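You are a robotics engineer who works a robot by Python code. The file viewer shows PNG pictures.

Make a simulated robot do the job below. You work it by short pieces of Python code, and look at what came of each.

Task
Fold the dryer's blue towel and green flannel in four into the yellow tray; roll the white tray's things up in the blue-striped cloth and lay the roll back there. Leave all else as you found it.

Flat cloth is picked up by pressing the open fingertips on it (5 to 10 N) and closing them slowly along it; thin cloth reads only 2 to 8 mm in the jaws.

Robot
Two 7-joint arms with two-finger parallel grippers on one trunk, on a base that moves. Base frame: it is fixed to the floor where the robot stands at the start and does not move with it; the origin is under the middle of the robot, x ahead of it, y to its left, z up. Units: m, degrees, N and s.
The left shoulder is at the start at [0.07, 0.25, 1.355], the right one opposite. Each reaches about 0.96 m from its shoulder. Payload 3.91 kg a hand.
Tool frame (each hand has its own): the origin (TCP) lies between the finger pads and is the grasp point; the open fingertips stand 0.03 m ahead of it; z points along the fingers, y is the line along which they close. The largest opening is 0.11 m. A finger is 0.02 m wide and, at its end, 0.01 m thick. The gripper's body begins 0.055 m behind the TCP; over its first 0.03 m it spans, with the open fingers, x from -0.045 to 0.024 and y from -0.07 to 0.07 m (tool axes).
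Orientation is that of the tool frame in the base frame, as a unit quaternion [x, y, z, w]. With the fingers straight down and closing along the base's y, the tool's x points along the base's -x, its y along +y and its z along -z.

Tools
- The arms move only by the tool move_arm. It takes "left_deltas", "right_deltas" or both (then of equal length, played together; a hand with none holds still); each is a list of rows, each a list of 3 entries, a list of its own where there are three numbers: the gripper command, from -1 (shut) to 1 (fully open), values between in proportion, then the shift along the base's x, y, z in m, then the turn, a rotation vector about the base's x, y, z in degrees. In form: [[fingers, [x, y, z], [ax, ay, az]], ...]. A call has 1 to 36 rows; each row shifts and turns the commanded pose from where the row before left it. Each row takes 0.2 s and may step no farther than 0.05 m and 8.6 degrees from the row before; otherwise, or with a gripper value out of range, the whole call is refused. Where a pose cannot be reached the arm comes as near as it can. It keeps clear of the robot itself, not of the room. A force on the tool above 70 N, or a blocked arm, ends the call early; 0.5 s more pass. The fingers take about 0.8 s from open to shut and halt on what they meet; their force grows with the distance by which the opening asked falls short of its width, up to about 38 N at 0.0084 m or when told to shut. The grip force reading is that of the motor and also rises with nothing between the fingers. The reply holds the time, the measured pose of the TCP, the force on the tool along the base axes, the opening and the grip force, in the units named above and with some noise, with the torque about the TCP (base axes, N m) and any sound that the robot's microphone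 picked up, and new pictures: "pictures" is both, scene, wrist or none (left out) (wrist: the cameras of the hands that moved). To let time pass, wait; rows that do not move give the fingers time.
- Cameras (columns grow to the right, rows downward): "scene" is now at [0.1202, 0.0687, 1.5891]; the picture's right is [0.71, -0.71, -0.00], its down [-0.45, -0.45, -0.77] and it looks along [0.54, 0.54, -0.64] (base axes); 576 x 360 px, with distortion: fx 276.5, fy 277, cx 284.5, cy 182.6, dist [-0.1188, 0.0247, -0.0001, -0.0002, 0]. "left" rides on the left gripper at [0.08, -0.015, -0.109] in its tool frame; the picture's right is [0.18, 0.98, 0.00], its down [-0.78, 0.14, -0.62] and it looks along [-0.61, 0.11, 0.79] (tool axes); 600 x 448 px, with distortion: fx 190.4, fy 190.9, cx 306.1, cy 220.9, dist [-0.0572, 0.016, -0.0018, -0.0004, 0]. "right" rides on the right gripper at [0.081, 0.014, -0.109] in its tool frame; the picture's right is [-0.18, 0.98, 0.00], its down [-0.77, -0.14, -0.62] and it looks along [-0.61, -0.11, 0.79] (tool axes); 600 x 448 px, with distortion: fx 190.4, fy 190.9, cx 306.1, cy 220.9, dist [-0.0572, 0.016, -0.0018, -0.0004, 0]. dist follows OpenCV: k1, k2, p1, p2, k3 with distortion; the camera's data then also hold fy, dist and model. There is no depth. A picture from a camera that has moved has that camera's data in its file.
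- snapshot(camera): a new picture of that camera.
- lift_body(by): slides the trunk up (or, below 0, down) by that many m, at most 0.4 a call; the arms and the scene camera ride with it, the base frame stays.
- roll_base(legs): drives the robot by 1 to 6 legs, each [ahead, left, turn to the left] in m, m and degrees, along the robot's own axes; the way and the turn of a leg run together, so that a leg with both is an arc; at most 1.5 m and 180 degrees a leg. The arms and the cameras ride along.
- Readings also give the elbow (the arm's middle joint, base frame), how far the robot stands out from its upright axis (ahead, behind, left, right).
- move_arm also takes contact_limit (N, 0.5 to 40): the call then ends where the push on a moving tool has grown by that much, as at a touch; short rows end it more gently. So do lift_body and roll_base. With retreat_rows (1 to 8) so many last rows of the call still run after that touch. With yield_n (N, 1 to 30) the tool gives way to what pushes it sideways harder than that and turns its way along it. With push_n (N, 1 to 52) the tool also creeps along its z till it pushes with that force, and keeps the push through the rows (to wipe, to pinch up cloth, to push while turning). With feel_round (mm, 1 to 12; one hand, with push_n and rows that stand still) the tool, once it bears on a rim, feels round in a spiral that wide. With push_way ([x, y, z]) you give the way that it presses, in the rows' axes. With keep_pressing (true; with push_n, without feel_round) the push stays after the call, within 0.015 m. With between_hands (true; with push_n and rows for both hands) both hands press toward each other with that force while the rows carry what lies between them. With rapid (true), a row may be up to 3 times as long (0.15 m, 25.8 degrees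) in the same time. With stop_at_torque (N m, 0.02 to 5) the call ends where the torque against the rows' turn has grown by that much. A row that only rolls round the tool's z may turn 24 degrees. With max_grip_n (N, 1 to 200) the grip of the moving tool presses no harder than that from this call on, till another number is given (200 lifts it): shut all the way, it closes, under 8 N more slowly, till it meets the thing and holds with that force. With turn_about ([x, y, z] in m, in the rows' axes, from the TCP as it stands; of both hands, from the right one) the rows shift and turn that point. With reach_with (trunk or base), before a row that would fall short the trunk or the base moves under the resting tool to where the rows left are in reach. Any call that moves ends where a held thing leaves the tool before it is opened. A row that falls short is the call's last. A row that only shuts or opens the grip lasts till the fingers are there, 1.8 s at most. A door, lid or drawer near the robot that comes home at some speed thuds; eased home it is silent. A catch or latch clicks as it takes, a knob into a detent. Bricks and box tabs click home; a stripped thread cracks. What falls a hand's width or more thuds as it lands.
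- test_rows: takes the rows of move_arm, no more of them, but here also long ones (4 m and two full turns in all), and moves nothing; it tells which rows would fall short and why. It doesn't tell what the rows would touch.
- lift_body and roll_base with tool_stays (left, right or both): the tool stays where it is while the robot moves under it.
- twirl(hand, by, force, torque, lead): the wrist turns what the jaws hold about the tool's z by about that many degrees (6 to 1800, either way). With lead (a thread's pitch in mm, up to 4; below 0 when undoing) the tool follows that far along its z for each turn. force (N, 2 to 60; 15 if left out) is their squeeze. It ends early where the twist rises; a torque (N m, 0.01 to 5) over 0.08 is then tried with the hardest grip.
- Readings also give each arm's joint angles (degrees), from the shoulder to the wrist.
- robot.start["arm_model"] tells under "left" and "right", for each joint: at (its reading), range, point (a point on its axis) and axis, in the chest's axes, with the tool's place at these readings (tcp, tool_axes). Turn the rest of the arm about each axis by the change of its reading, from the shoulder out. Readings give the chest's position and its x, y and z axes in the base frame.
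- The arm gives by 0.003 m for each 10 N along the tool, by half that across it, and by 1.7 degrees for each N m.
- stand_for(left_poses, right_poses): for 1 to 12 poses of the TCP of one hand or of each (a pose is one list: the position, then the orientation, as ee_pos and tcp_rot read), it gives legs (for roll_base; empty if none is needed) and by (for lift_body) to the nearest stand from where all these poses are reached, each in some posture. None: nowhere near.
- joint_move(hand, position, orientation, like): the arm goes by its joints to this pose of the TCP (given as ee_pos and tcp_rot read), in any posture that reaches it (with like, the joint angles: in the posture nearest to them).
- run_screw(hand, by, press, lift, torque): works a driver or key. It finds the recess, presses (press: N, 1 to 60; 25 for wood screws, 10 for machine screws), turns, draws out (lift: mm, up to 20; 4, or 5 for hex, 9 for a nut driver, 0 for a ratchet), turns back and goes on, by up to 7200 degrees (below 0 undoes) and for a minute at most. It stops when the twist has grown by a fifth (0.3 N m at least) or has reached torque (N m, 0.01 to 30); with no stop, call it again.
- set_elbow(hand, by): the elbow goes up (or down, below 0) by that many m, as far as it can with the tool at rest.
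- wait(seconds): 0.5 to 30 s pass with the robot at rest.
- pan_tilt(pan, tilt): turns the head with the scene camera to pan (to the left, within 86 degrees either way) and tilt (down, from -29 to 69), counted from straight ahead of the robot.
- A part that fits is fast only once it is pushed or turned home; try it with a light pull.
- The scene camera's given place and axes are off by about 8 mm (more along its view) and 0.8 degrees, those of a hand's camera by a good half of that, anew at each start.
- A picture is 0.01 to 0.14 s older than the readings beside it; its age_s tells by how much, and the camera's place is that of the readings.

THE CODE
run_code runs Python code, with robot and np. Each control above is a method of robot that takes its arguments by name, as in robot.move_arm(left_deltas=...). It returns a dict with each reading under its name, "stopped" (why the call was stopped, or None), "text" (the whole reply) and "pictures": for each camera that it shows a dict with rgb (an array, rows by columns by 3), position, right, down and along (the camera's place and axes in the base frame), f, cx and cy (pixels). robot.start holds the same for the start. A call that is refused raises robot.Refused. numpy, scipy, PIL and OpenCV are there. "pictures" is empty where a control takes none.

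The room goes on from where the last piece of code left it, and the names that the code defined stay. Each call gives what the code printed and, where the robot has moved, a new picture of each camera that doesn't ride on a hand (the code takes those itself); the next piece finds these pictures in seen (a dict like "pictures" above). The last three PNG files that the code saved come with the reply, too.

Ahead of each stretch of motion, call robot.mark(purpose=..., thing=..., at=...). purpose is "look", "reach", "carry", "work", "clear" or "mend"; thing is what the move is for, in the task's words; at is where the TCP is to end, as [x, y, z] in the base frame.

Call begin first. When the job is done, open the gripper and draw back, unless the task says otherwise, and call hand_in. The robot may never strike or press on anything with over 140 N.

Request:
begin()

```text
The code runs in /workdir/runs/start0.
t: 0.0
left_ee_pos: [0.4222, 0.4546, 1.3514]
left_tcp_rot: [-0.001, 1.0, 0.001, 0.001]
left_wrist_force: [0.0, 0.0, 0.0]
left_wrist_torque: [0.0, 0.0, 0.0]
left_grip_width: 0.1099
left_grasp_force: 0.0
left_joint angles: [1.8, 114.5, 12.4, 115.7, 117.9, -91.2, 28.5]
left_elbow: [0.084, 0.6121, 1.525]
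right_ee_pos: [0.347, 0.0341, 1.4394]
right_tcp_rot: [0.001, 1.0, -0.001, -0.004]
right_wrist_force: [0.0, 0.0, 0.0]
right_wrist_torque: [0.0, 0.0, 0.0]
right_grip_width: 0.1099
right_grasp_force: 0.0
right_joint angles: [122.9, 14.4, -77.3, 109.1, -52.5, 97.2, -79.0]
right_elbow: [0.397, -0.3302, 1.5717]
trunk travel left (down, up): [-0.79, 0.15]
robot x, y, heading: [0.0007, -0.0002, 0.0]
stands out: [0.48, 0.29, 0.7, 0.39]
chest position: [0.0039, 0.0024, 1.3546]
chest axes: [[1.0, 0.0, -0.0028], [0.0, 1.0, -0.0017], [0.0028, 0.0017, 1.0]]
head pan, tilt: [45.1, 39.7]
at 0 s; pictures: scene
```

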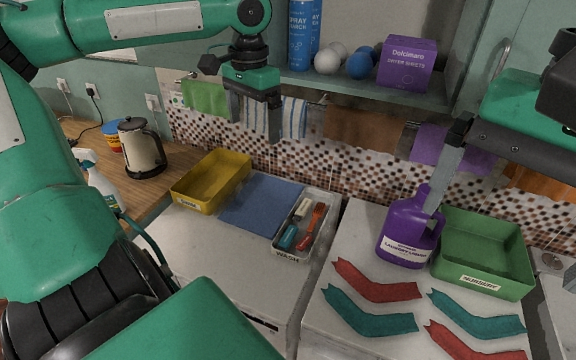

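```python
import numpy as np, cv2
from PIL import Image
print(robot.start.keys())
print(robot.start["pictures"].keys())
for k,v in robot.start["pictures"]["scene"].items():
    if k!='rgb': print(k,v)
def save(p,name,s=2):
    im=Image.fromarray(p['rgb'] if isinstance(p,dict) else p)
    im=im.resize((int(im.width*s),int(im.height*s)),Image.LANCZOS); im.save(name)
r=robot.snapshot(camera='scene'); print(r.keys()); 
S0=r['pictures']['scene']; save(S0,'s.png',2.5)
L0=robot.snapshot(camera='left')['pictures']['left']; save(L0,'l.png')
R0=robot.snapshot(camera='right')['pictures']['right']; save(R0,'r.png')
print(robot.start['arm_model'])
```

```text
dict_keys(['stopped', 'text', 't', 'left_ee_pos', 'left_tcp_rot', 'left_wrist_force', 'left_wrist_torque', 'left_grip_width', 'left_grasp_force', 'left_joint angles', 'left_elbow', 'right_ee_pos', 'right_tcp_rot', 'right_wrist_force', 'right_wrist_torque', 'right_grip_width', 'right_grasp_force', 'right_joint angles', 'right_elbow', 'trunk travel left (down, up)', 'robot x, y, heading', 'stands out', 'chest position', 'chest axes', 'head pan, tilt', 'pictures', 'arm_model'])
dict_keys(['scene', 'right', 'left'])
position [0.1202 0.0687 1.5891]
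right [ 0.7085 -0.7057 -0.0008]
down [-0.4534 -0.4543 -0.7668]
along [ 0.5408  0.5437 -0.6418]
f 276.5
cx 284.5
cy 182.6
fy 277.0
dist [-1.188e-01  2.470e-02 -1.000e-04 -2.000e-04  0.000e+00]
model radial
age_s 0.033
dict_keys(['stopped', 'text', 'taken', 'pictures'])
{'left': {'at': [1.85, 114.51, 12.37, 115.74, 117.88, -91.2, 28.48], 'range': [[-66.0, 170.0], [-23.0, 147.0], [-147.0, 147.0], [2.0, 144.0], [-164.0, 164.0], [-115.0, 115.0], [-172.0, 172.0]], 'point': [[0.0662, 0.1721, 0.0008], [0.0662, 0.2477, 0.0009], [0.0645, 0.3568, 0.0509], [0.0798, 0.6096, 0.1719], [0.1921, 0.569, 0.1844], [0.4134, 0.4494, 0.1908], [0.4138, 0.4497, 0.1358]], 'axis': [[0.0, -1.0, -0.0017], [0.9994, -0.0001, 0.035], [0.0145, -0.9092, -0.4161], [0.2451, 0.4067, -0.8801], [-0.8795, 0.4752, -0.0253], [-0.4752, -0.8798, -0.0075], [-0.0075, -0.0045, 1.0]], 'slides': [False, False, False, False, False, False, False], 'tcp': [0.4148, 0.4503, 0.0008], 'tool_axes': [[-1.0, -0.0018, -0.0075], [-0.0018, 1.0, 0.0045], [0.0075, 0.0045, -1.0]]}, 'right': {'at': [122.93, 14.38, -77.3, 109.12, -52.51, 97.19, -78.97], 'range': [[-66.0, 170.0], [-23.0, 147.0], [-147.0, 147.0], [2.0, 144.0], [-164.0, 164.0], [-115.0, 115.0], [-172.0, 172.0]], 'point': [[0.0662, -0.1767, 0.0002], [0.0662, -0.2523, 0.0001], [0.1636, -0.2822, 0.0635], [0.3925, -0.333, 0.2178], [0.3862, -0.2162, 0.245], [0.339, 0.0288, 0.277], [0.339, 0.0289, 0.222]], 'axis': [[0.0, -1.0, -0.0017], [0.546, 0.0014, -0.8378], [0.8116, -0.2492, 0.5285], [-0.5784, -0.2143, 0.7871], [-0.1875, 0.974, 0.1274], [-0.982, -0.1891, 0.0002], [-0.0006, 0.0022, -1.0]], 'slides': [False, False, False, False, False, False, False], 'tcp': [0.3389, 0.0292, 0.087], 'tool_axes': [[-1.0, 0.0023, 0.0006], [0.0023, 1.0, 0.0022], [-0.0006, 0.0022, -1.0]]}}
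at 0 s; pictures: s.png, l.png, r.png
```

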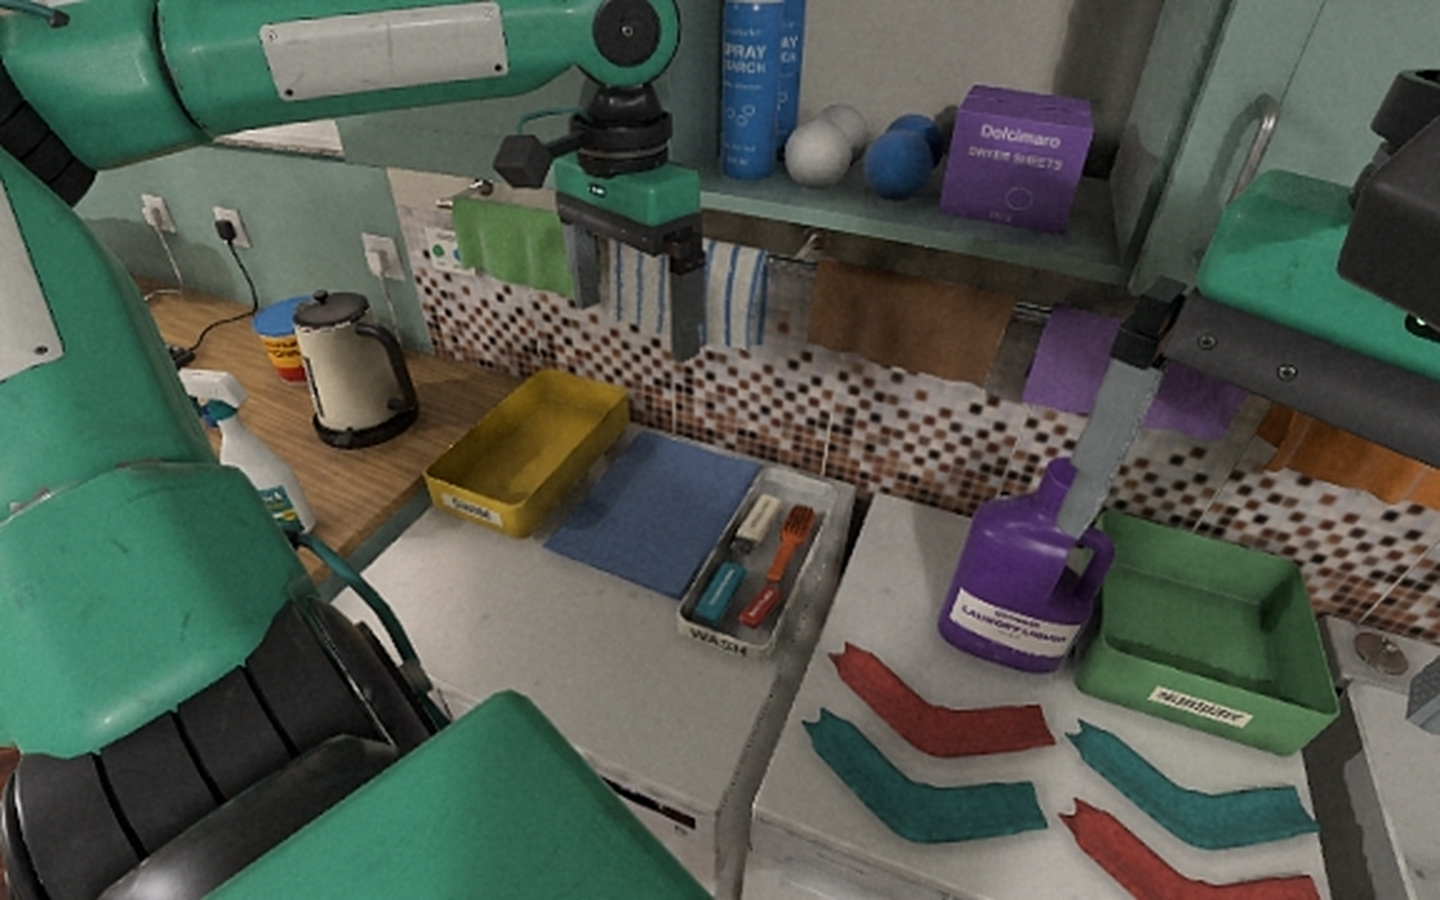

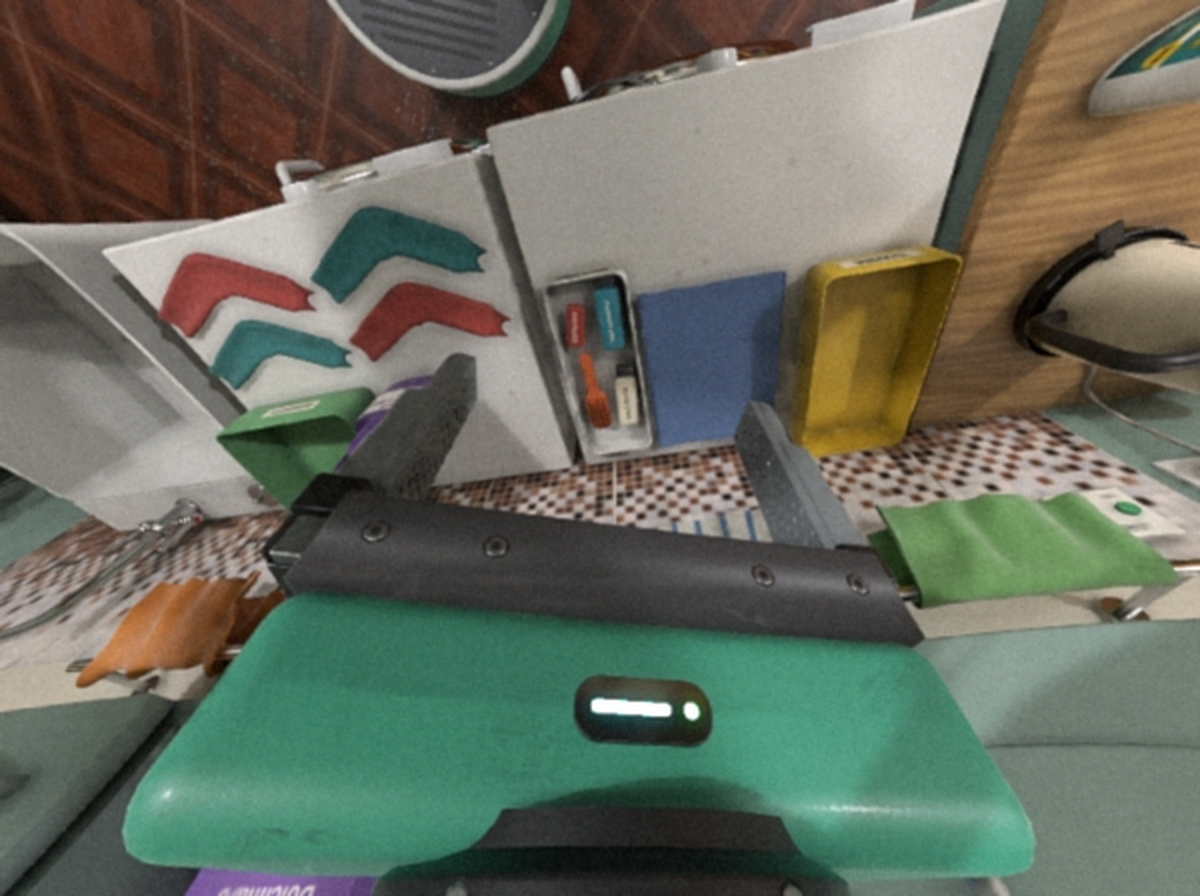

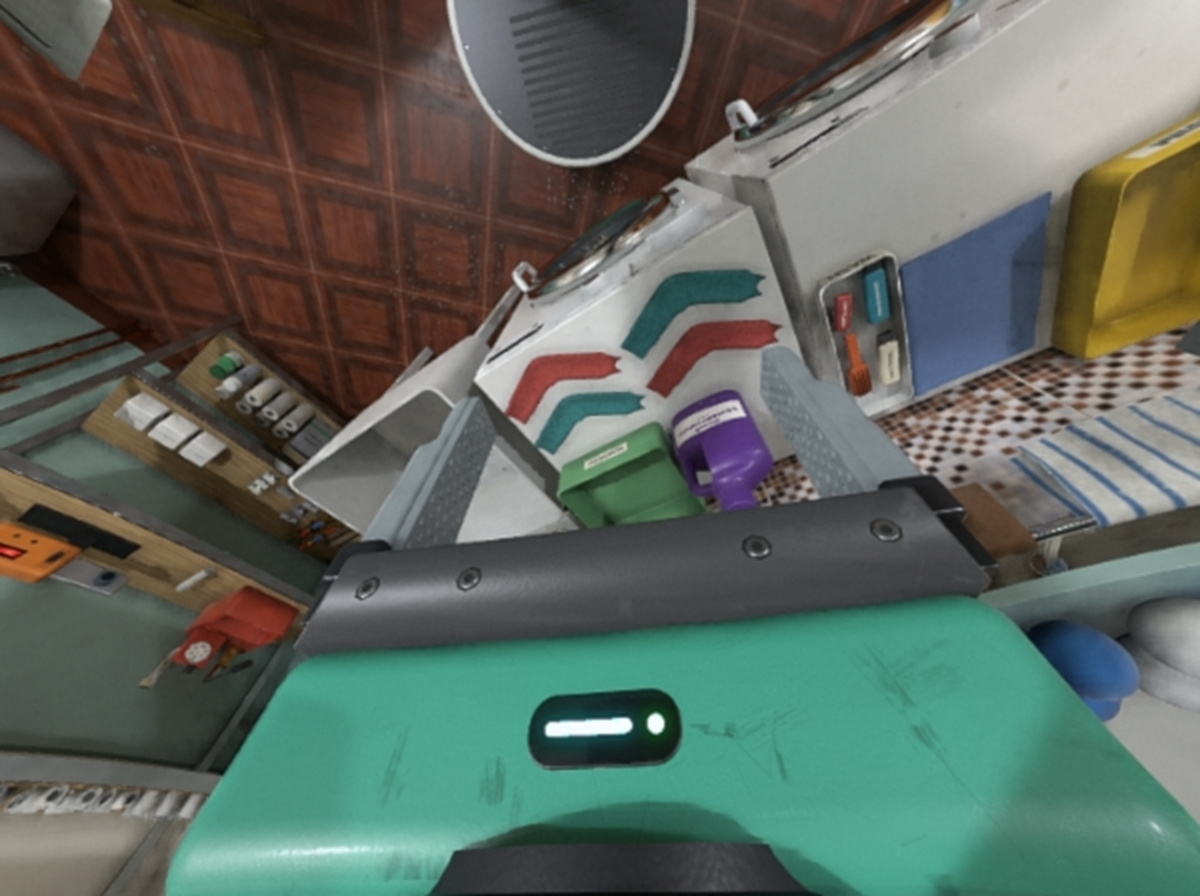

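```python
from scipy.spatial.transform import Rotation as Rot
def Kmat(p): return np.array([[p['f'],0,p['cx']],[0,p.get('fy',p['f']),p['cy']],[0,0,1.]])
def Rcam(p):
    R=np.array([p['right'],p['down'],p['along']],float).T
    u,_,vt=np.linalg.svd(R); return u@vt
def ray(p,u,v):
    d=np.array(p['dist'],float)
    xd=(u-p['cx'])/p['f']; yd=(v-p['cy'])/p.get('fy',p['f'])
    x,y=xd,yd
    for i in range(60):
        r2=x*x+y*y; k=1+d[0]*r2+d[1]*r2*r2+d[4]*r2**3
        dx=2*d[2]*x*y+d[3]*(r2+2*x*x); dy=d[2]*(r2+2*y*y)+2*d[3]*x*y
        x=(xd-dx)/k; y=(yd-dy)/k
    w=Rcam(p)@np.array([x,y,1.]); return np.array(p['position'],float), w/np.linalg.norm(w)
def proj(p,P):
    P=np.atleast_2d(np.array(P,float)); c=(P-np.array(p['position']))@Rcam(p)
    x=c[:,0]/c[:,2]; y=c[:,1]/c[:,2]; d=np.array(p['dist'],float)
    r2=x*x+y*y; k=1+d[0]*r2+d[1]*r2*r2+d[4]*r2**3
    xd=x*k+2*d[2]*x*y+d[3]*(r2+2*x*x); yd=y*k+d[2]*(r2+2*y*y)+2*d[3]*x*y
    o=np.stack([xd*p['f']+p['cx'],yd*p.get('fy',p['f'])+p['cy']],1)
    o[(c[:,2]<=0.005)|(r2>6)]=-1e4
    return o
def onz(p,u,v,z):
    o,d=ray(p,u,v); return o+d*(z-o[2])/d[2]
def onplane(p,u,v,P0,n):
    o,d=ray(p,u,v); n=np.array(n,float); return o+d*((np.array(P0)-o)@n)/(d@n)
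def tri(*obs):
    A=np.zeros((3,3)); b=np.zeros(3); rs=[]
    for p,u,v in obs:
        o,d=ray(p,u,v); M=np.eye(3)-np.outer(d,d); A+=M; b+=M@o; rs.append((o,M))
    P=np.linalg.solve(A,b); return P,[round(float(np.linalg.norm(M@(P-o))),4) for o,M in rs]
from PIL import ImageDraw
def crop(p,box,name,s=6,step=10):
    x0,y0,x1,y1=box
    im=Image.fromarray(p['rgb']).crop(box).resize(((x1-x0)*s,(y1-y0)*s),Image.BICUBIC)
    d=ImageDraw.Draw(im)
    for x in range((x0//step+1)*step,x1,step):
        X=(x-x0+.5)*s; d.line([(X,0),(X,8)],fill=(255,255,0)); d.text((X+2,8),str(x),fill=(255,255,0))
    for y in range((y0//step+1)*step,y1,step):
        Y=(y-y0+.5)*s; d.line([(0,Y),(8,Y)],fill=(255,255,0)); d.text((10,Y-5),str(y),fill=(255,255,0))
    for x in range((x0//step+1)*step,x1,step):
        for y in range((y0//step+1)*step,y1,step):
            X=(x-x0+.5)*s;Y=(y-y0+.5)*s; d.point([(X,Y),(X+1,Y),(X,Y+1),(X+1,Y+1)],fill=(255,0,255))
    im.save(name)
np.set_printoptions(precision=4,suppress=True,linewidth=160)
crop(S0,(160,60,360,280),'a.png',5)
crop(L0,(260,100,500,280),'b.png',5)
crop(R0,(390,40,600,290),'c.png',5)
```

```text
at 0 s; pictures: a.png, b.png, c.png
```

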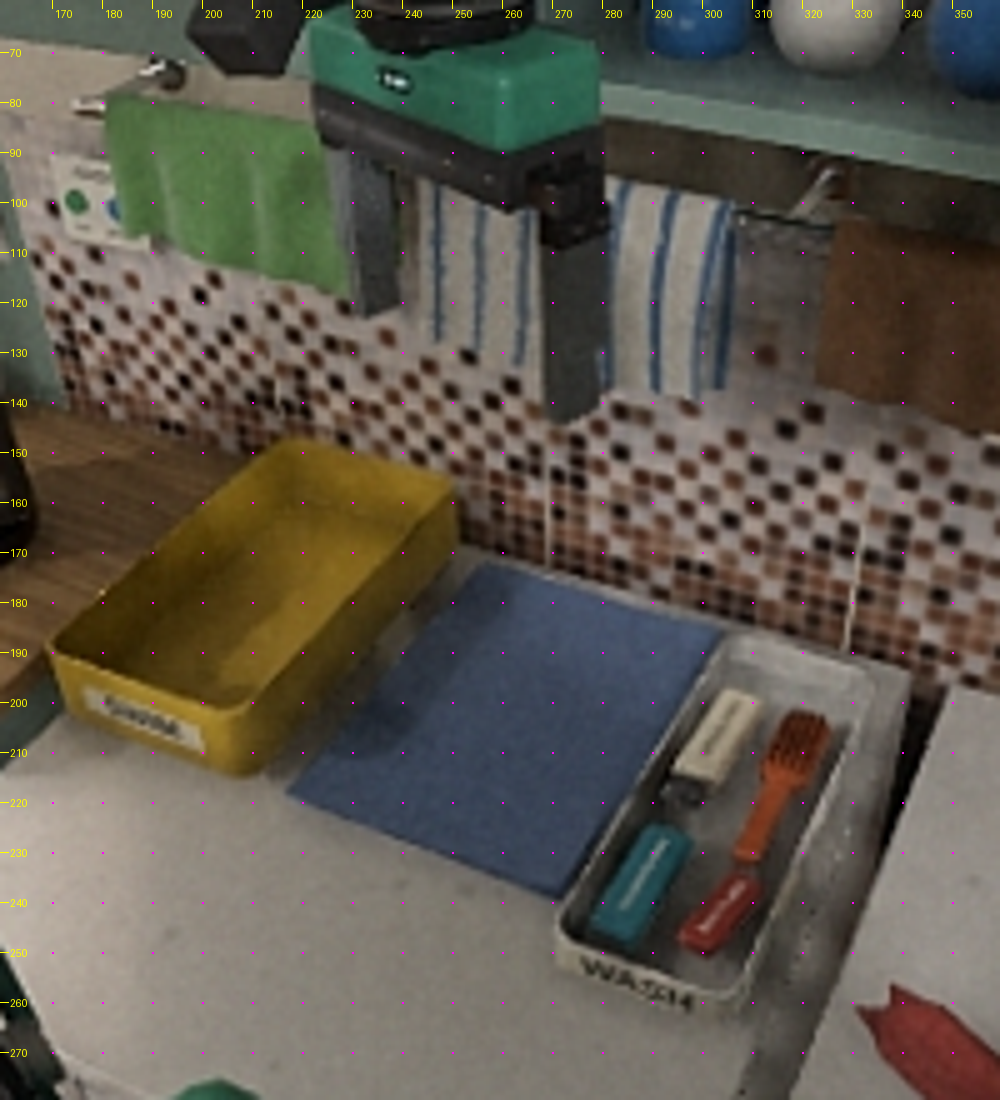

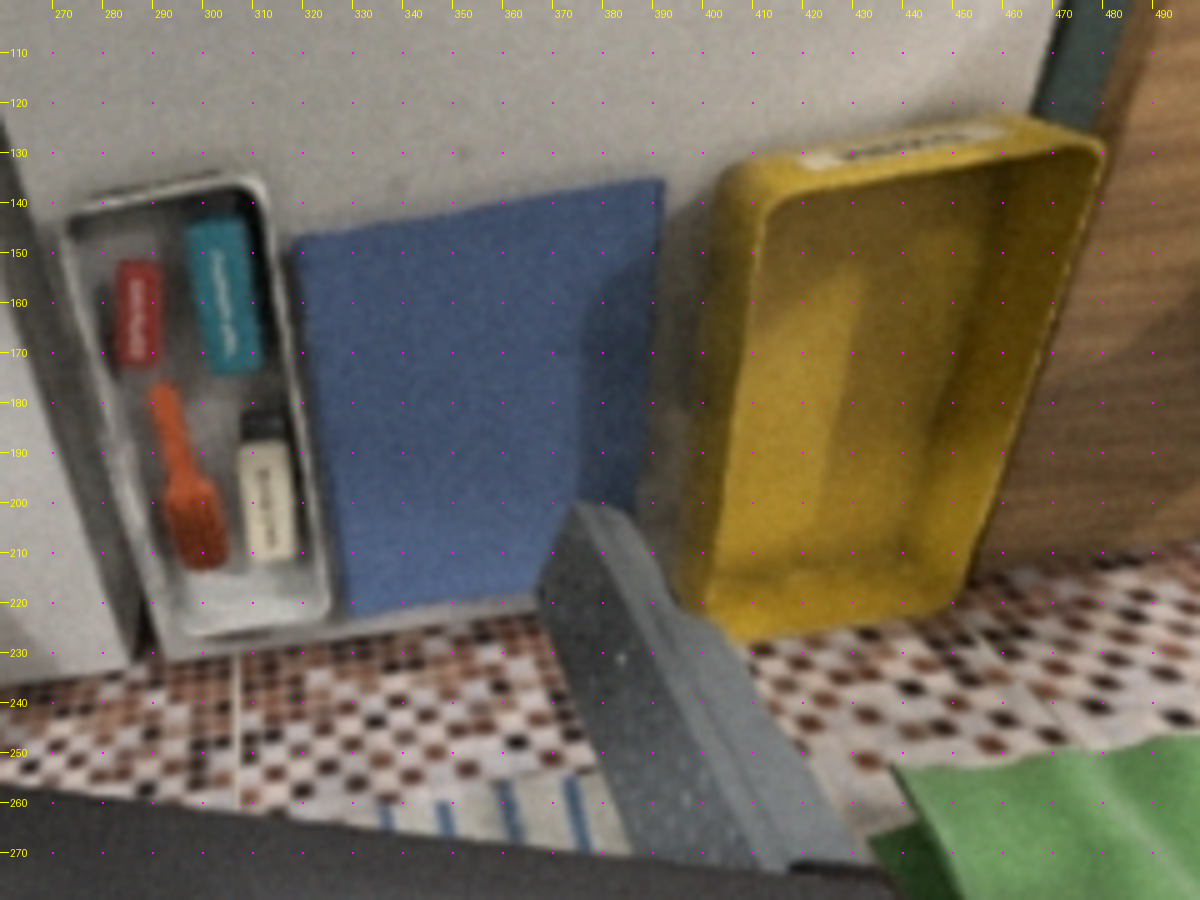

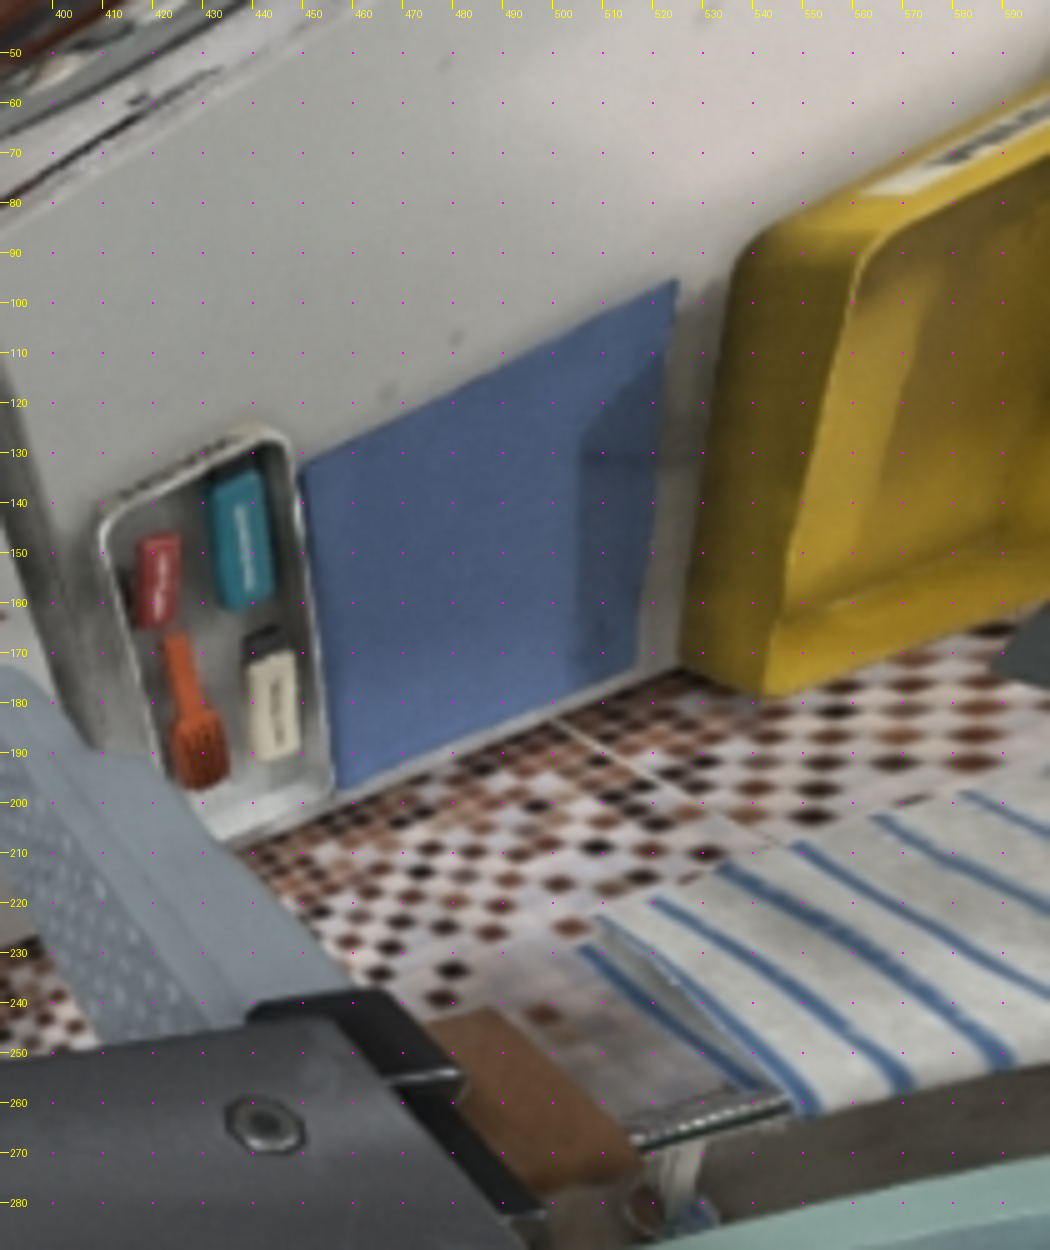

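```python
pts={
'towel near-left':[(S0,216.5,218),(L0,392.3,135),(R0,525,95)],
'towel near-right':[(S0,270,239.5),(L0,318.3,147.5),(R0,449.5,132.5)],
'towel far-right':[(S0,304.5,185.5),(L0,329,223),(R0,457,198)],
'towel far-left':[(S0,255.5,171.5),(R0,516.5,173)],
'yellow near-right top':[(S0,207.5,201),(L0,413,140.5),(R0,563,90)],
'yellow near-left top':[(S0,170,189),(L0,479,129)],
'yellow far-right top':[(S0,250,156),(L0,402,227),(R0,543,178)],
'yellow far-left top':[(S0,217,147),(L0,449,221)],
'white near-left top':[(S0,271,245),(L0,310.5,136),(R0,445,127)],
'white near-right top':[(S0,306,257),(L0,273,144),(R0,410.5,144)],
'white far-left top':[(S0,307,187),(L0,324.5,222),(R0,455,198)],
'white far-right top':[(S0,333,194),(L0,296,226)],
'brush handle end':[(S0,309,231),(L0,292.5,176.5),(R0,424.5,166.5)],
'teal':[(S0,288,235),(L0,304,158),(R0,438,148)],
'red':[(S0,303.5,241.5),(L0,287,162),(R0,421.5,155.5)],
'cream':[(S0,303.5,206.5),(L0,313,200),(R0,444,180.5)],
'green bot right':[(S0,229,119),(L0,438,252.5)],
'stripe bot right':[(S0,299,139.5),(R0,509.5,222.5)],
'stripe top right':[(S0,305,100),(R0,550,262)],
}
for k,o in pts.items(): print(k,*tri(*o))
crop(L0,(400,200,600,340),'a.png',5)
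crop(L0,(220,0,520,100),'b.png',4)
```

```text
towel near-left [0.4341 0.734  0.8392] [0.0047, 0.0063, 0.002]
towel near-right [0.5075 0.5154 0.8496] [0.0091, 0.0107, 0.0021]
towel far-right [0.7948 0.6214 0.8518] [0.007, 0.0087, 0.0025]
towel far-left [0.7462 0.8902 0.7984] [0.0012, 0.0012]
yellow near-right top [0.4272 0.7656 0.9077] [0.0025, 0.004, 0.0024]
yellow near-left top [0.3658 0.95   0.8886] [0.0013, 0.0013]
yellow far-right top [0.7291 0.8935 0.897 ] [0.0037, 0.0083, 0.0046]
yellow far-left top [0.6958 1.1096 0.8603] [0.005, 0.005]
white near-left top [0.4779 0.4816 0.8731] [0.0057, 0.0053, 0.0024]
white near-right top [0.5204 0.3741 0.8716] [0.0028, 0.0052, 0.005]
white far-left top [0.7804 0.5975 0.8684] [0.0067, 0.0086, 0.0019]
white far-right top [0.807  0.4886 0.8855] [0.0083, 0.0083]
brush handle end [0.621  0.4471 0.8541] [0.0043, 0.0067, 0.0028]
teal [0.5467 0.4741 0.8714] [0.0051, 0.0048, 0.0019]
red [0.5693 0.4234 0.8639] [0.0063, 0.0073, 0.0025]
cream [0.6911 0.5336 0.8638] [0.0068, 0.0096, 0.0037]
green bot right [0.6049 0.8163 1.1534] [0.01, 0.01]
stripe bot right [0.7279 0.6097 1.1012] [0.0011, 0.0011]
stripe top right [0.7573 0.6159 1.2337] [0.0024, 0.0024]
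at 0 s; pictures: a.png, b.png
```

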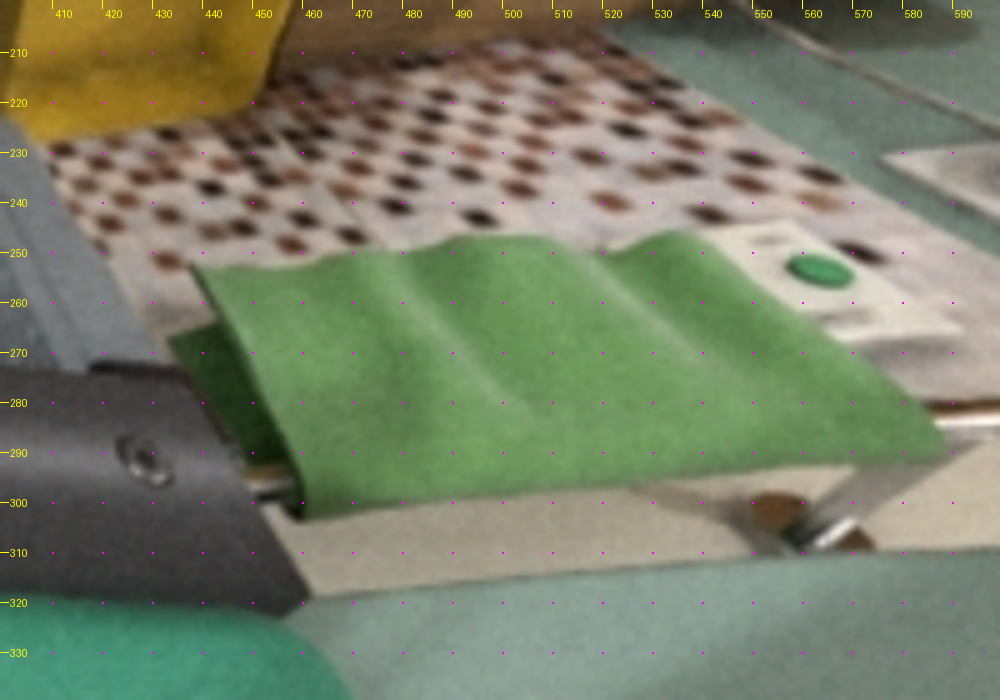

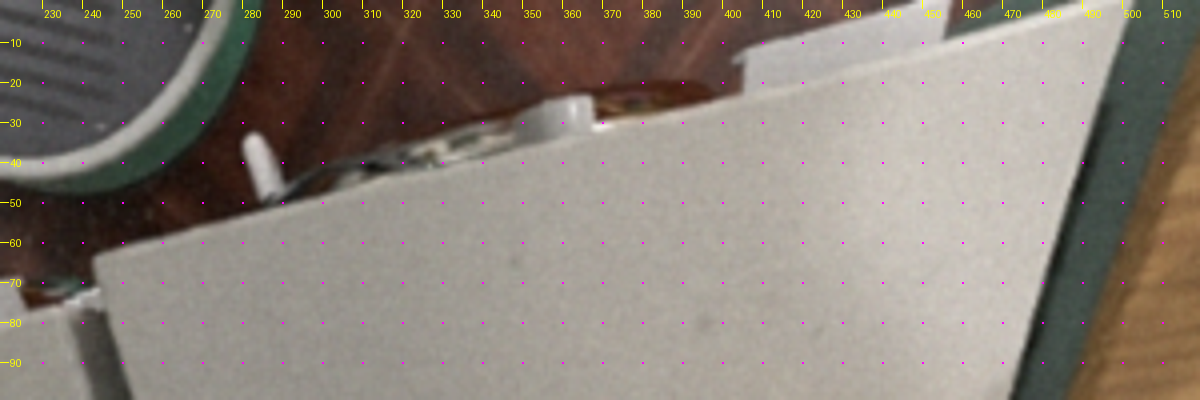

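```python
for nm,uv in {'front right':(243.3,63.5),'front left':(501,-3),'rear right':(292,231.5),'left edge':(472,98),'t nl':(392.3,135),'t nr':(318.3,147.5),'t fr':(329,223)}.items():
    print(nm,onz(L0,*uv,0.85))
TH=np.radians(20.0)
def setframe(deg):
    global TH,U,V,RW
    TH=np.radians(deg); U=np.array([np.cos(TH),np.sin(TH),0]); V=np.array([-np.sin(TH),np.cos(TH),0]); RW=np.array([U,V,[0,0,1.]]).T
setframe(20)
def W(u,v=None,z=None):
    p=np.array(u,float) if v is None else np.array([u,v,z],float)
    return p@RW.T
def w(P): return np.array(P,float)@RW
def top(p,z,name,ur=(0.25,1.05),vr=(-0.0,0.95),res=0.001,grid=0.05,marks=()):
    us=np.arange(ur[1],ur[0],-res); vs=np.arange(vr[1],vr[0],-res)
    UU,VV=np.meshgrid(us,vs,indexing='ij')
    P=W(np.stack([UU.ravel(),VV.ravel(),np.full(UU.size,z)],1))
    q=proj(p,P).astype(np.float32)
    im=cv2.remap(p['rgb'],q[:,0].reshape(UU.shape),q[:,1].reshape(UU.shape),cv2.INTER_CUBIC)
    im=Image.fromarray(im); d=ImageDraw.Draw(im)
    gu=np.arange(np.ceil(ur[0]/grid)*grid,ur[1],grid); gv=np.arange(np.ceil(vr[0]/grid)*grid,vr[1],grid)
    for a in gu:
        Y=(ur[1]-a)/res; d.text((2,Y-5),'%.2f'%a,fill=(255,255,0))
        for b in gv:
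            X=(vr[1]-b)/res; d.line([(X-3,Y),(X+3,Y)],fill=(255,0,255)); d.line([(X,Y-3),(X,Y+3)],fill=(255,0,255))
    for b in gv: d.text(((vr[1]-b)/res-10,2),'%.2f'%b,fill=(255,255,0))
    for m in marks:
        X=(vr[1]-m[1])/res;Y=(ur[1]-m[0])/res; d.ellipse([X-4,Y-4,X+4,Y+4],outline=(255,0,0))
    if name: im.save(name)
    return im
top(L0,0.85,'a.png'); top(S0,0.85,'b.png'); top(R0,0.85,'c.png')
```

```text
front right [0.3461 0.2801 0.85  ]
front left [0.1337 0.8321 0.85  ]
rear right [0.8803 0.478  0.85  ]
left edge [0.3023 0.9048 0.85  ]
t nl [0.4381 0.7262 0.85  ]
t nr [0.5178 0.5118 0.85  ]
t fr [0.8068 0.6215 0.85  ]
at 0 s; pictures: a.png, b.png, c.png
```

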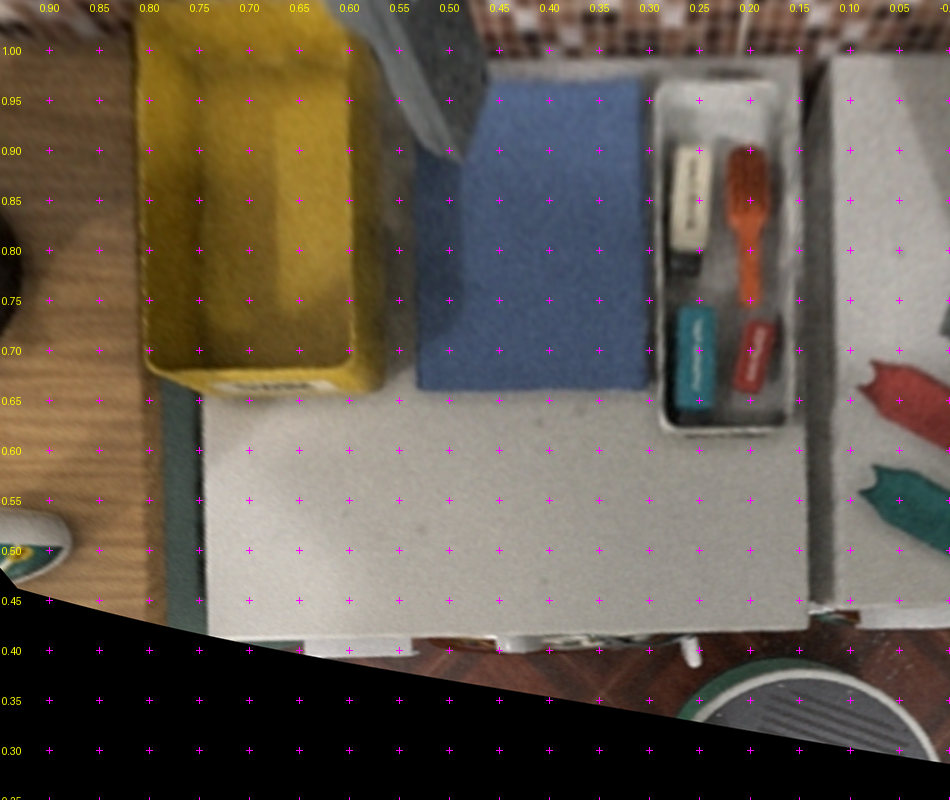

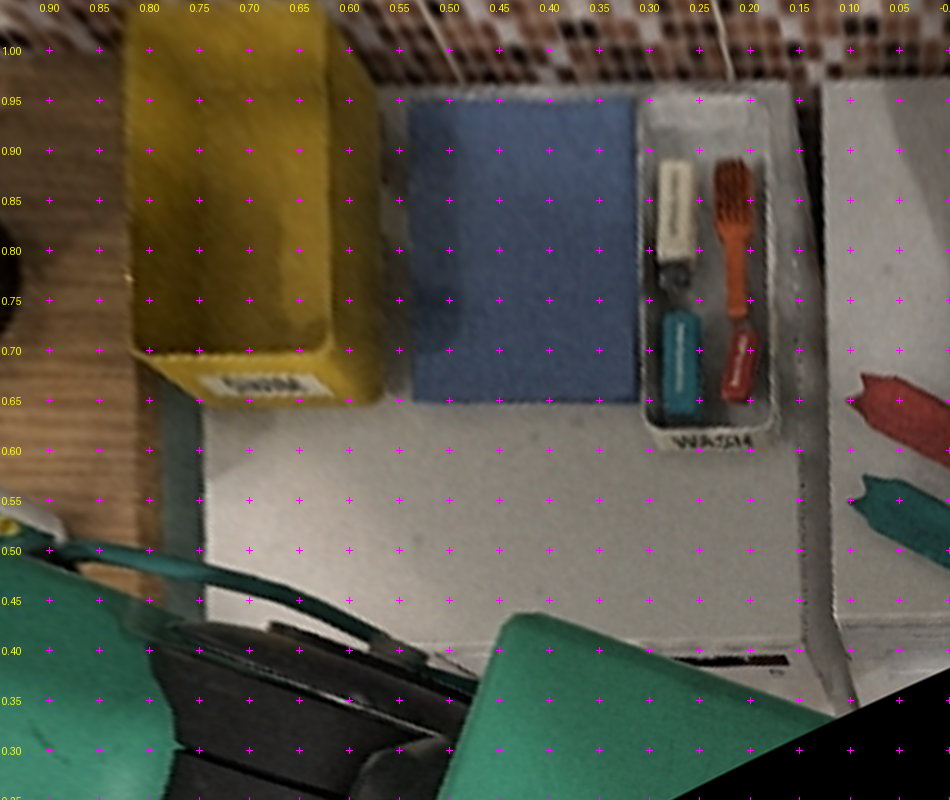

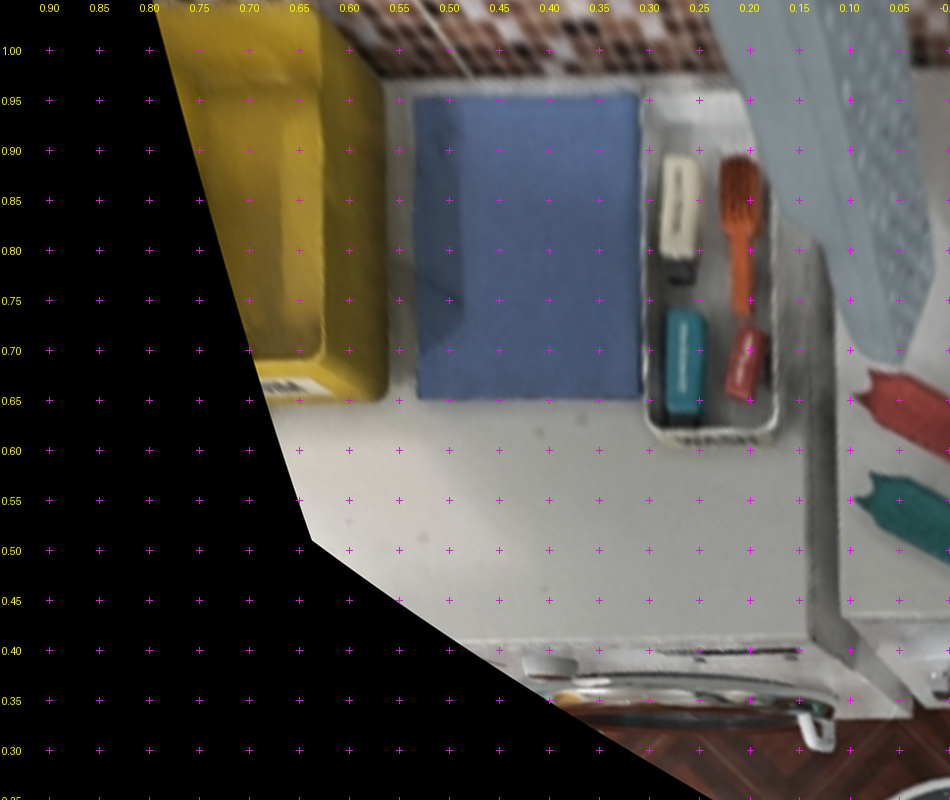

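```python
top(R0,0.0,'a.png',ur=(-0.8,0.9),vr=(-0.8,1.2),res=0.002,grid=0.2)
def front(p,u,name,vr=(-0.1,1.0),zr=(0.85,1.55),res=0.001,grid=0.05):
    zs=np.arange(zr[1],zr[0],-res); vs=np.arange(vr[1],vr[0],-res)
    ZZ,VV=np.meshgrid(zs,vs,indexing='ij')
    P=W(np.stack([np.full(ZZ.size,u),VV.ravel(),ZZ.ravel()],1))
    q=proj(p,P).astype(np.float32)
    im=cv2.remap(p['rgb'],q[:,0].reshape(ZZ.shape),q[:,1].reshape(ZZ.shape),cv2.INTER_CUBIC)
    im=Image.fromarray(im); d=ImageDraw.Draw(im)
    gu=np.arange(np.ceil(zr[0]/grid)*grid,zr[1],grid); gv=np.arange(np.ceil(vr[0]/grid)*grid,vr[1],grid)
    for a in gu:
        Y=(zr[1]-a)/res; d.text((2,Y-5),'%.2f'%a,fill=(255,255,0))
        for b in gv:
            X=(vr[1]-b)/res; d.line([(X-3,Y),(X+3,Y)],fill=(255,0,255)); d.line([(X,Y-3),(X,Y+3)],fill=(255,0,255))
    for b in gv: d.text(((vr[1]-b)/res-10,2),'%.2f'%b,fill=(255,255,0))
    if name: im.save(name)
    return im
front(S0,0.92,'b.png')
ims=[front(p,0.92,None,zr=(1.0,1.4)) for p in (L0,R0)]
Image.fromarray(np.vstack([np.array(i) for i in ims])).save('c.png')
```

```text
at 0 s; pictures: a.png, b.png, c.png
```

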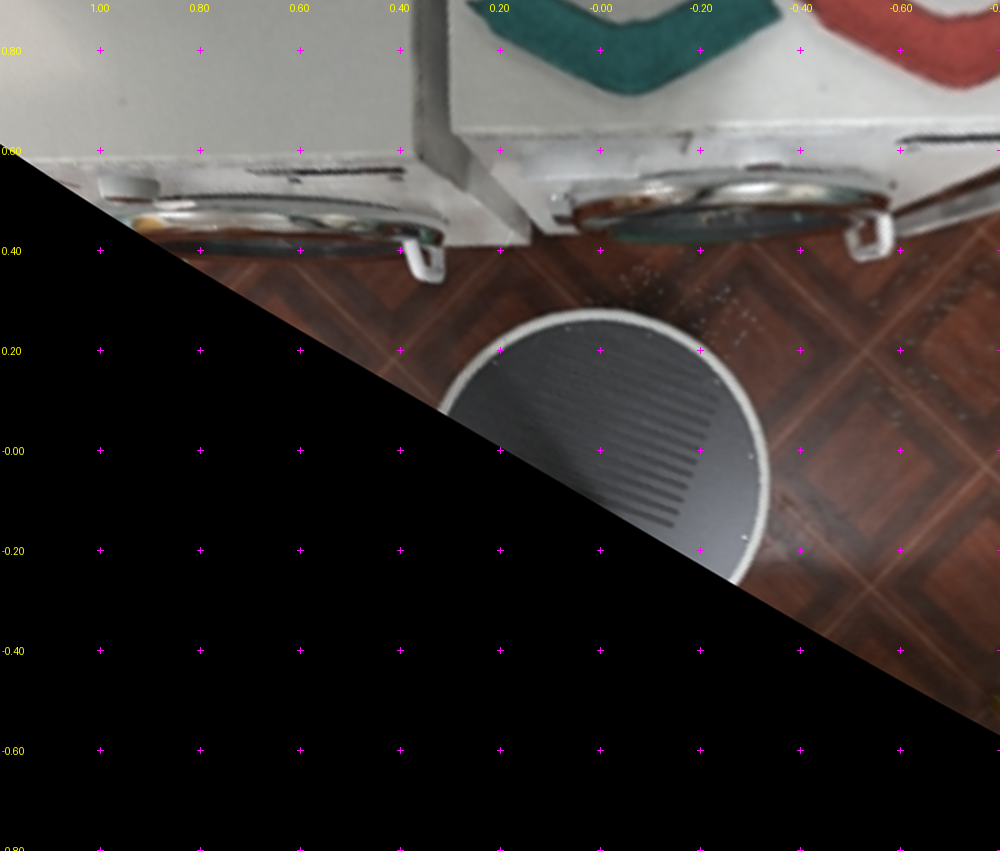

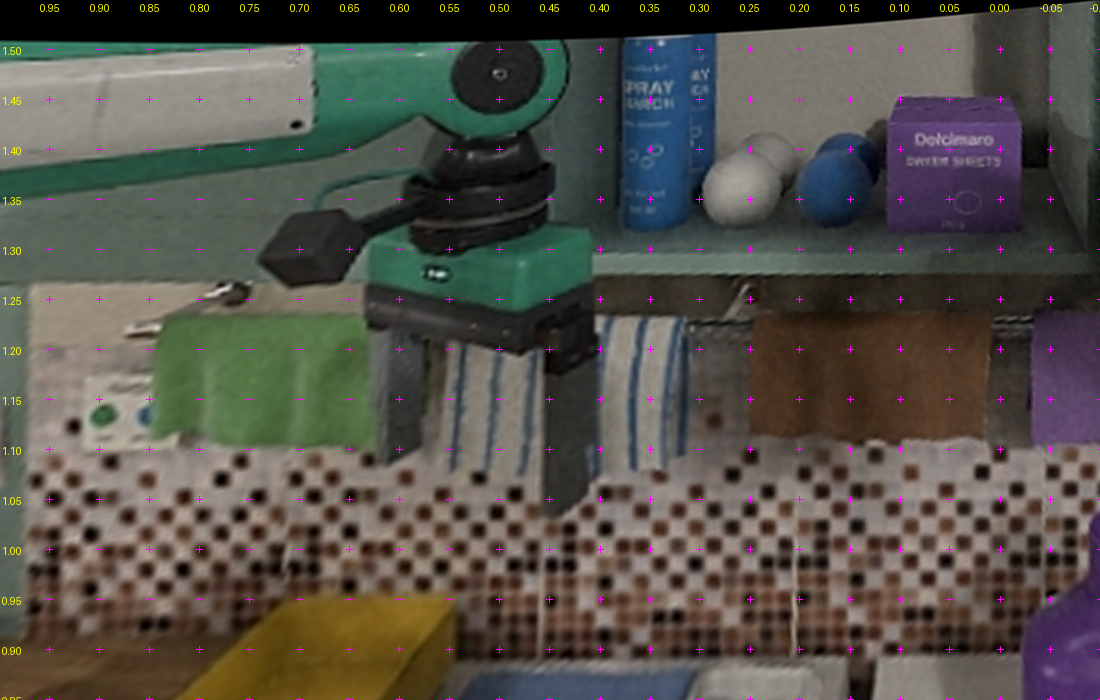

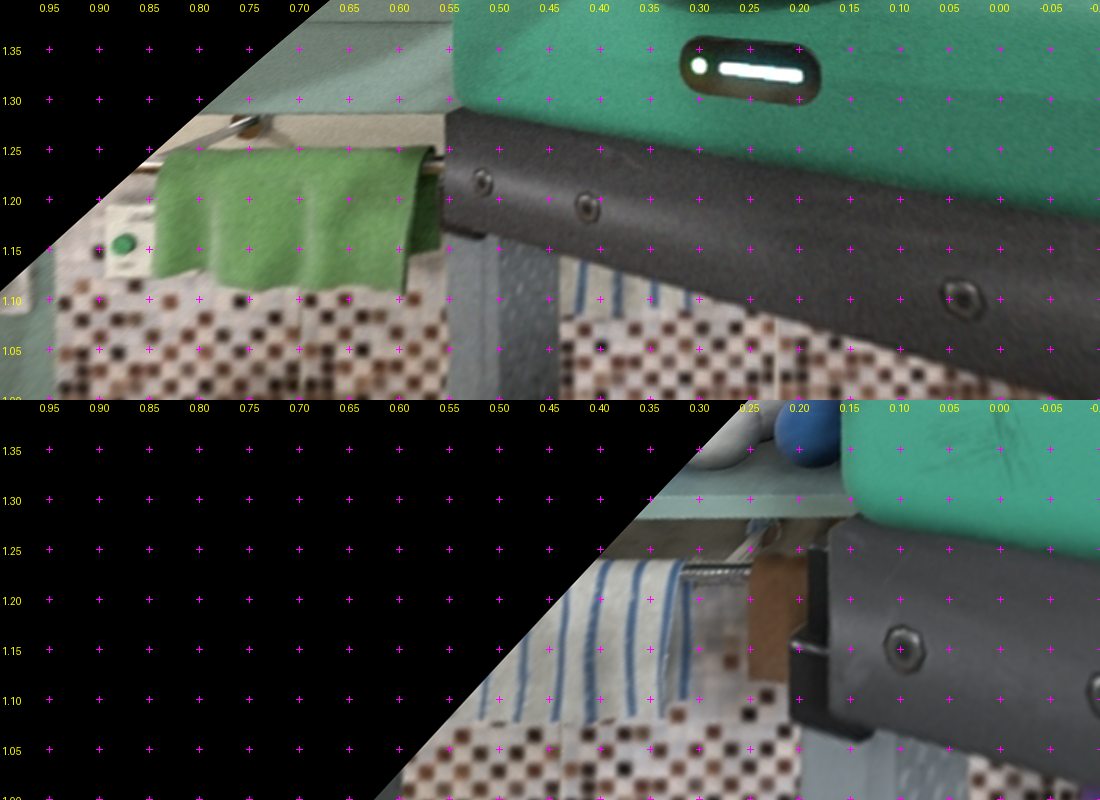

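```python
def brief(r):
    global last
    last=r
    s='t=%.1f stopped=%s'%(r['t'],r['stopped'])
    for h in ('left','right'):
        if h+'_ee_pos' in r:
            s+='\n %s room %s F %s w=%.4f g=%.1f'%(h,w(r[h+'_ee_pos']),np.round(w(r[h+'_wrist_force']),1),r[h+'_grip_width'],r[h+'_grasp_force'])
    print(s)
robot.mark(purpose='reach',thing='blue towel',at=list(W(0.44,0.89,1.35)))
r=robot.roll_base(legs=[[-0.058,0.438,20.0]])
print(r['text']); brief(r)
robot.mark(purpose='look',thing='the dryer top and the rail',at=list(r['left_ee_pos']))
r=robot.pan_tilt(pan=0,tilt=48)
print(r['text']); brief(r)
S1=r['pictures']['scene']; save(S1,'s.png',2.5)
L1=robot.snapshot(camera='left')['pictures']['left']; save(L1,'l.png')
R1=robot.snapshot(camera='right')['pictures']['right']; save(R1,'r.png')
```

```text
t: 3.4
left_ee_pos: [0.1164, 0.9834, 1.3509]
left_tcp_rot: [-0.171, 0.985, 0.0, 0.001]
left_wrist_force: [-0.1, 0.0, -0.3]
left_wrist_torque: [0.0, -0.01, 0.0]
left_grip_width: 0.1099
left_grasp_force: 0.0
left_joint angles: [1.7, 114.6, 12.4, 115.7, 118.0, -91.1, 28.5]
left_elbow: [-0.2539, 1.018, 1.526]
right_ee_pos: [0.1862, 0.5616, 1.4395]
right_tcp_rot: [-0.168, 0.986, -0.002, -0.003]
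right_wrist_force: [-0.2, -0.2, -0.2]
right_wrist_torque: [0.01, -0.03, 0.0]
right_grip_width: 0.1099
right_grasp_force: 0.2
right_joint angles: [122.9, 14.4, -77.3, 109.1, -52.5, 97.3, -79.0]
right_elbow: [0.3551, 0.234, 1.5721]
trunk travel left (down, up): [-0.79, 0.15]
robot x, y, heading: [-0.1302, 0.4132, 19.2]
stands out: [0.48, 0.29, 0.7, 0.39]
chest position: [-0.127, 0.417, 1.3545]
chest axes: [[0.9424, 0.3345, -0.0027], [-0.3345, 0.9424, -0.0022], [0.0018, 0.0029, 1.0]]
head pan, tilt: [45.1, 39.7]
t=3.4 stopped=None
 left room [0.4457 0.8843 1.3509] F [-0.1  0.  -0.3] w=0.1099 g=0.0
 right room [0.367  0.464  1.4395] F [-0.3 -0.1 -0.2] w=0.1099 g=0.2
t: 4.9
left_ee_pos: [0.1171, 0.9825, 1.351]
left_tcp_rot: [-0.17, 0.985, 0.0, 0.001]
left_wrist_force: [0.0, 0.0, 0.0]
left_wrist_torque: [-0.01, 0.0, 0.0]
left_grip_width: 0.1099
left_grasp_force: 0.0
left_joint angles: [1.8, 114.5, 12.4, 115.7, 117.9, -91.2, 28.5]
left_elbow: [-0.2537, 1.0181, 1.5249]
right_ee_pos: [0.1866, 0.5609, 1.4395]
right_tcp_rot: [-0.168, 0.986, -0.001, -0.003]
right_wrist_force: [-0.1, 0.3, 0.0]
right_wrist_torque: [-0.04, -0.01, -0.01]
right_grip_width: 0.1099
right_grasp_force: 0.1
right_joint angles: [122.9, 14.3, -77.3, 109.0, -52.5, 97.3, -79.0]
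right_elbow: [0.3551, 0.234, 1.5721]
trunk travel left (down, up): [-0.79, 0.15]
robot x, y, heading: [-0.1301, 0.4131, 19.2]
stands out: [0.48, 0.29, 0.7, 0.39]
chest position: [-0.1264, 0.4162, 1.3545]
chest axes: [[0.9425, 0.3343, -0.0028], [-0.3343, 0.9425, -0.0016], [0.0021, 0.0024, 1.0]]
head pan, tilt: [0.2, 47.9]
t=4.9 stopped=None
 left room [0.4461 0.8832 1.351 ] F [0. 0. 0.] w=0.1099 g=0.0
 right room [0.3672 0.4633 1.4395] F [0.  0.3 0. ] w=0.1099 g=0.1
at 5 s; pictures: scene, s.png, l.png, r.png
```

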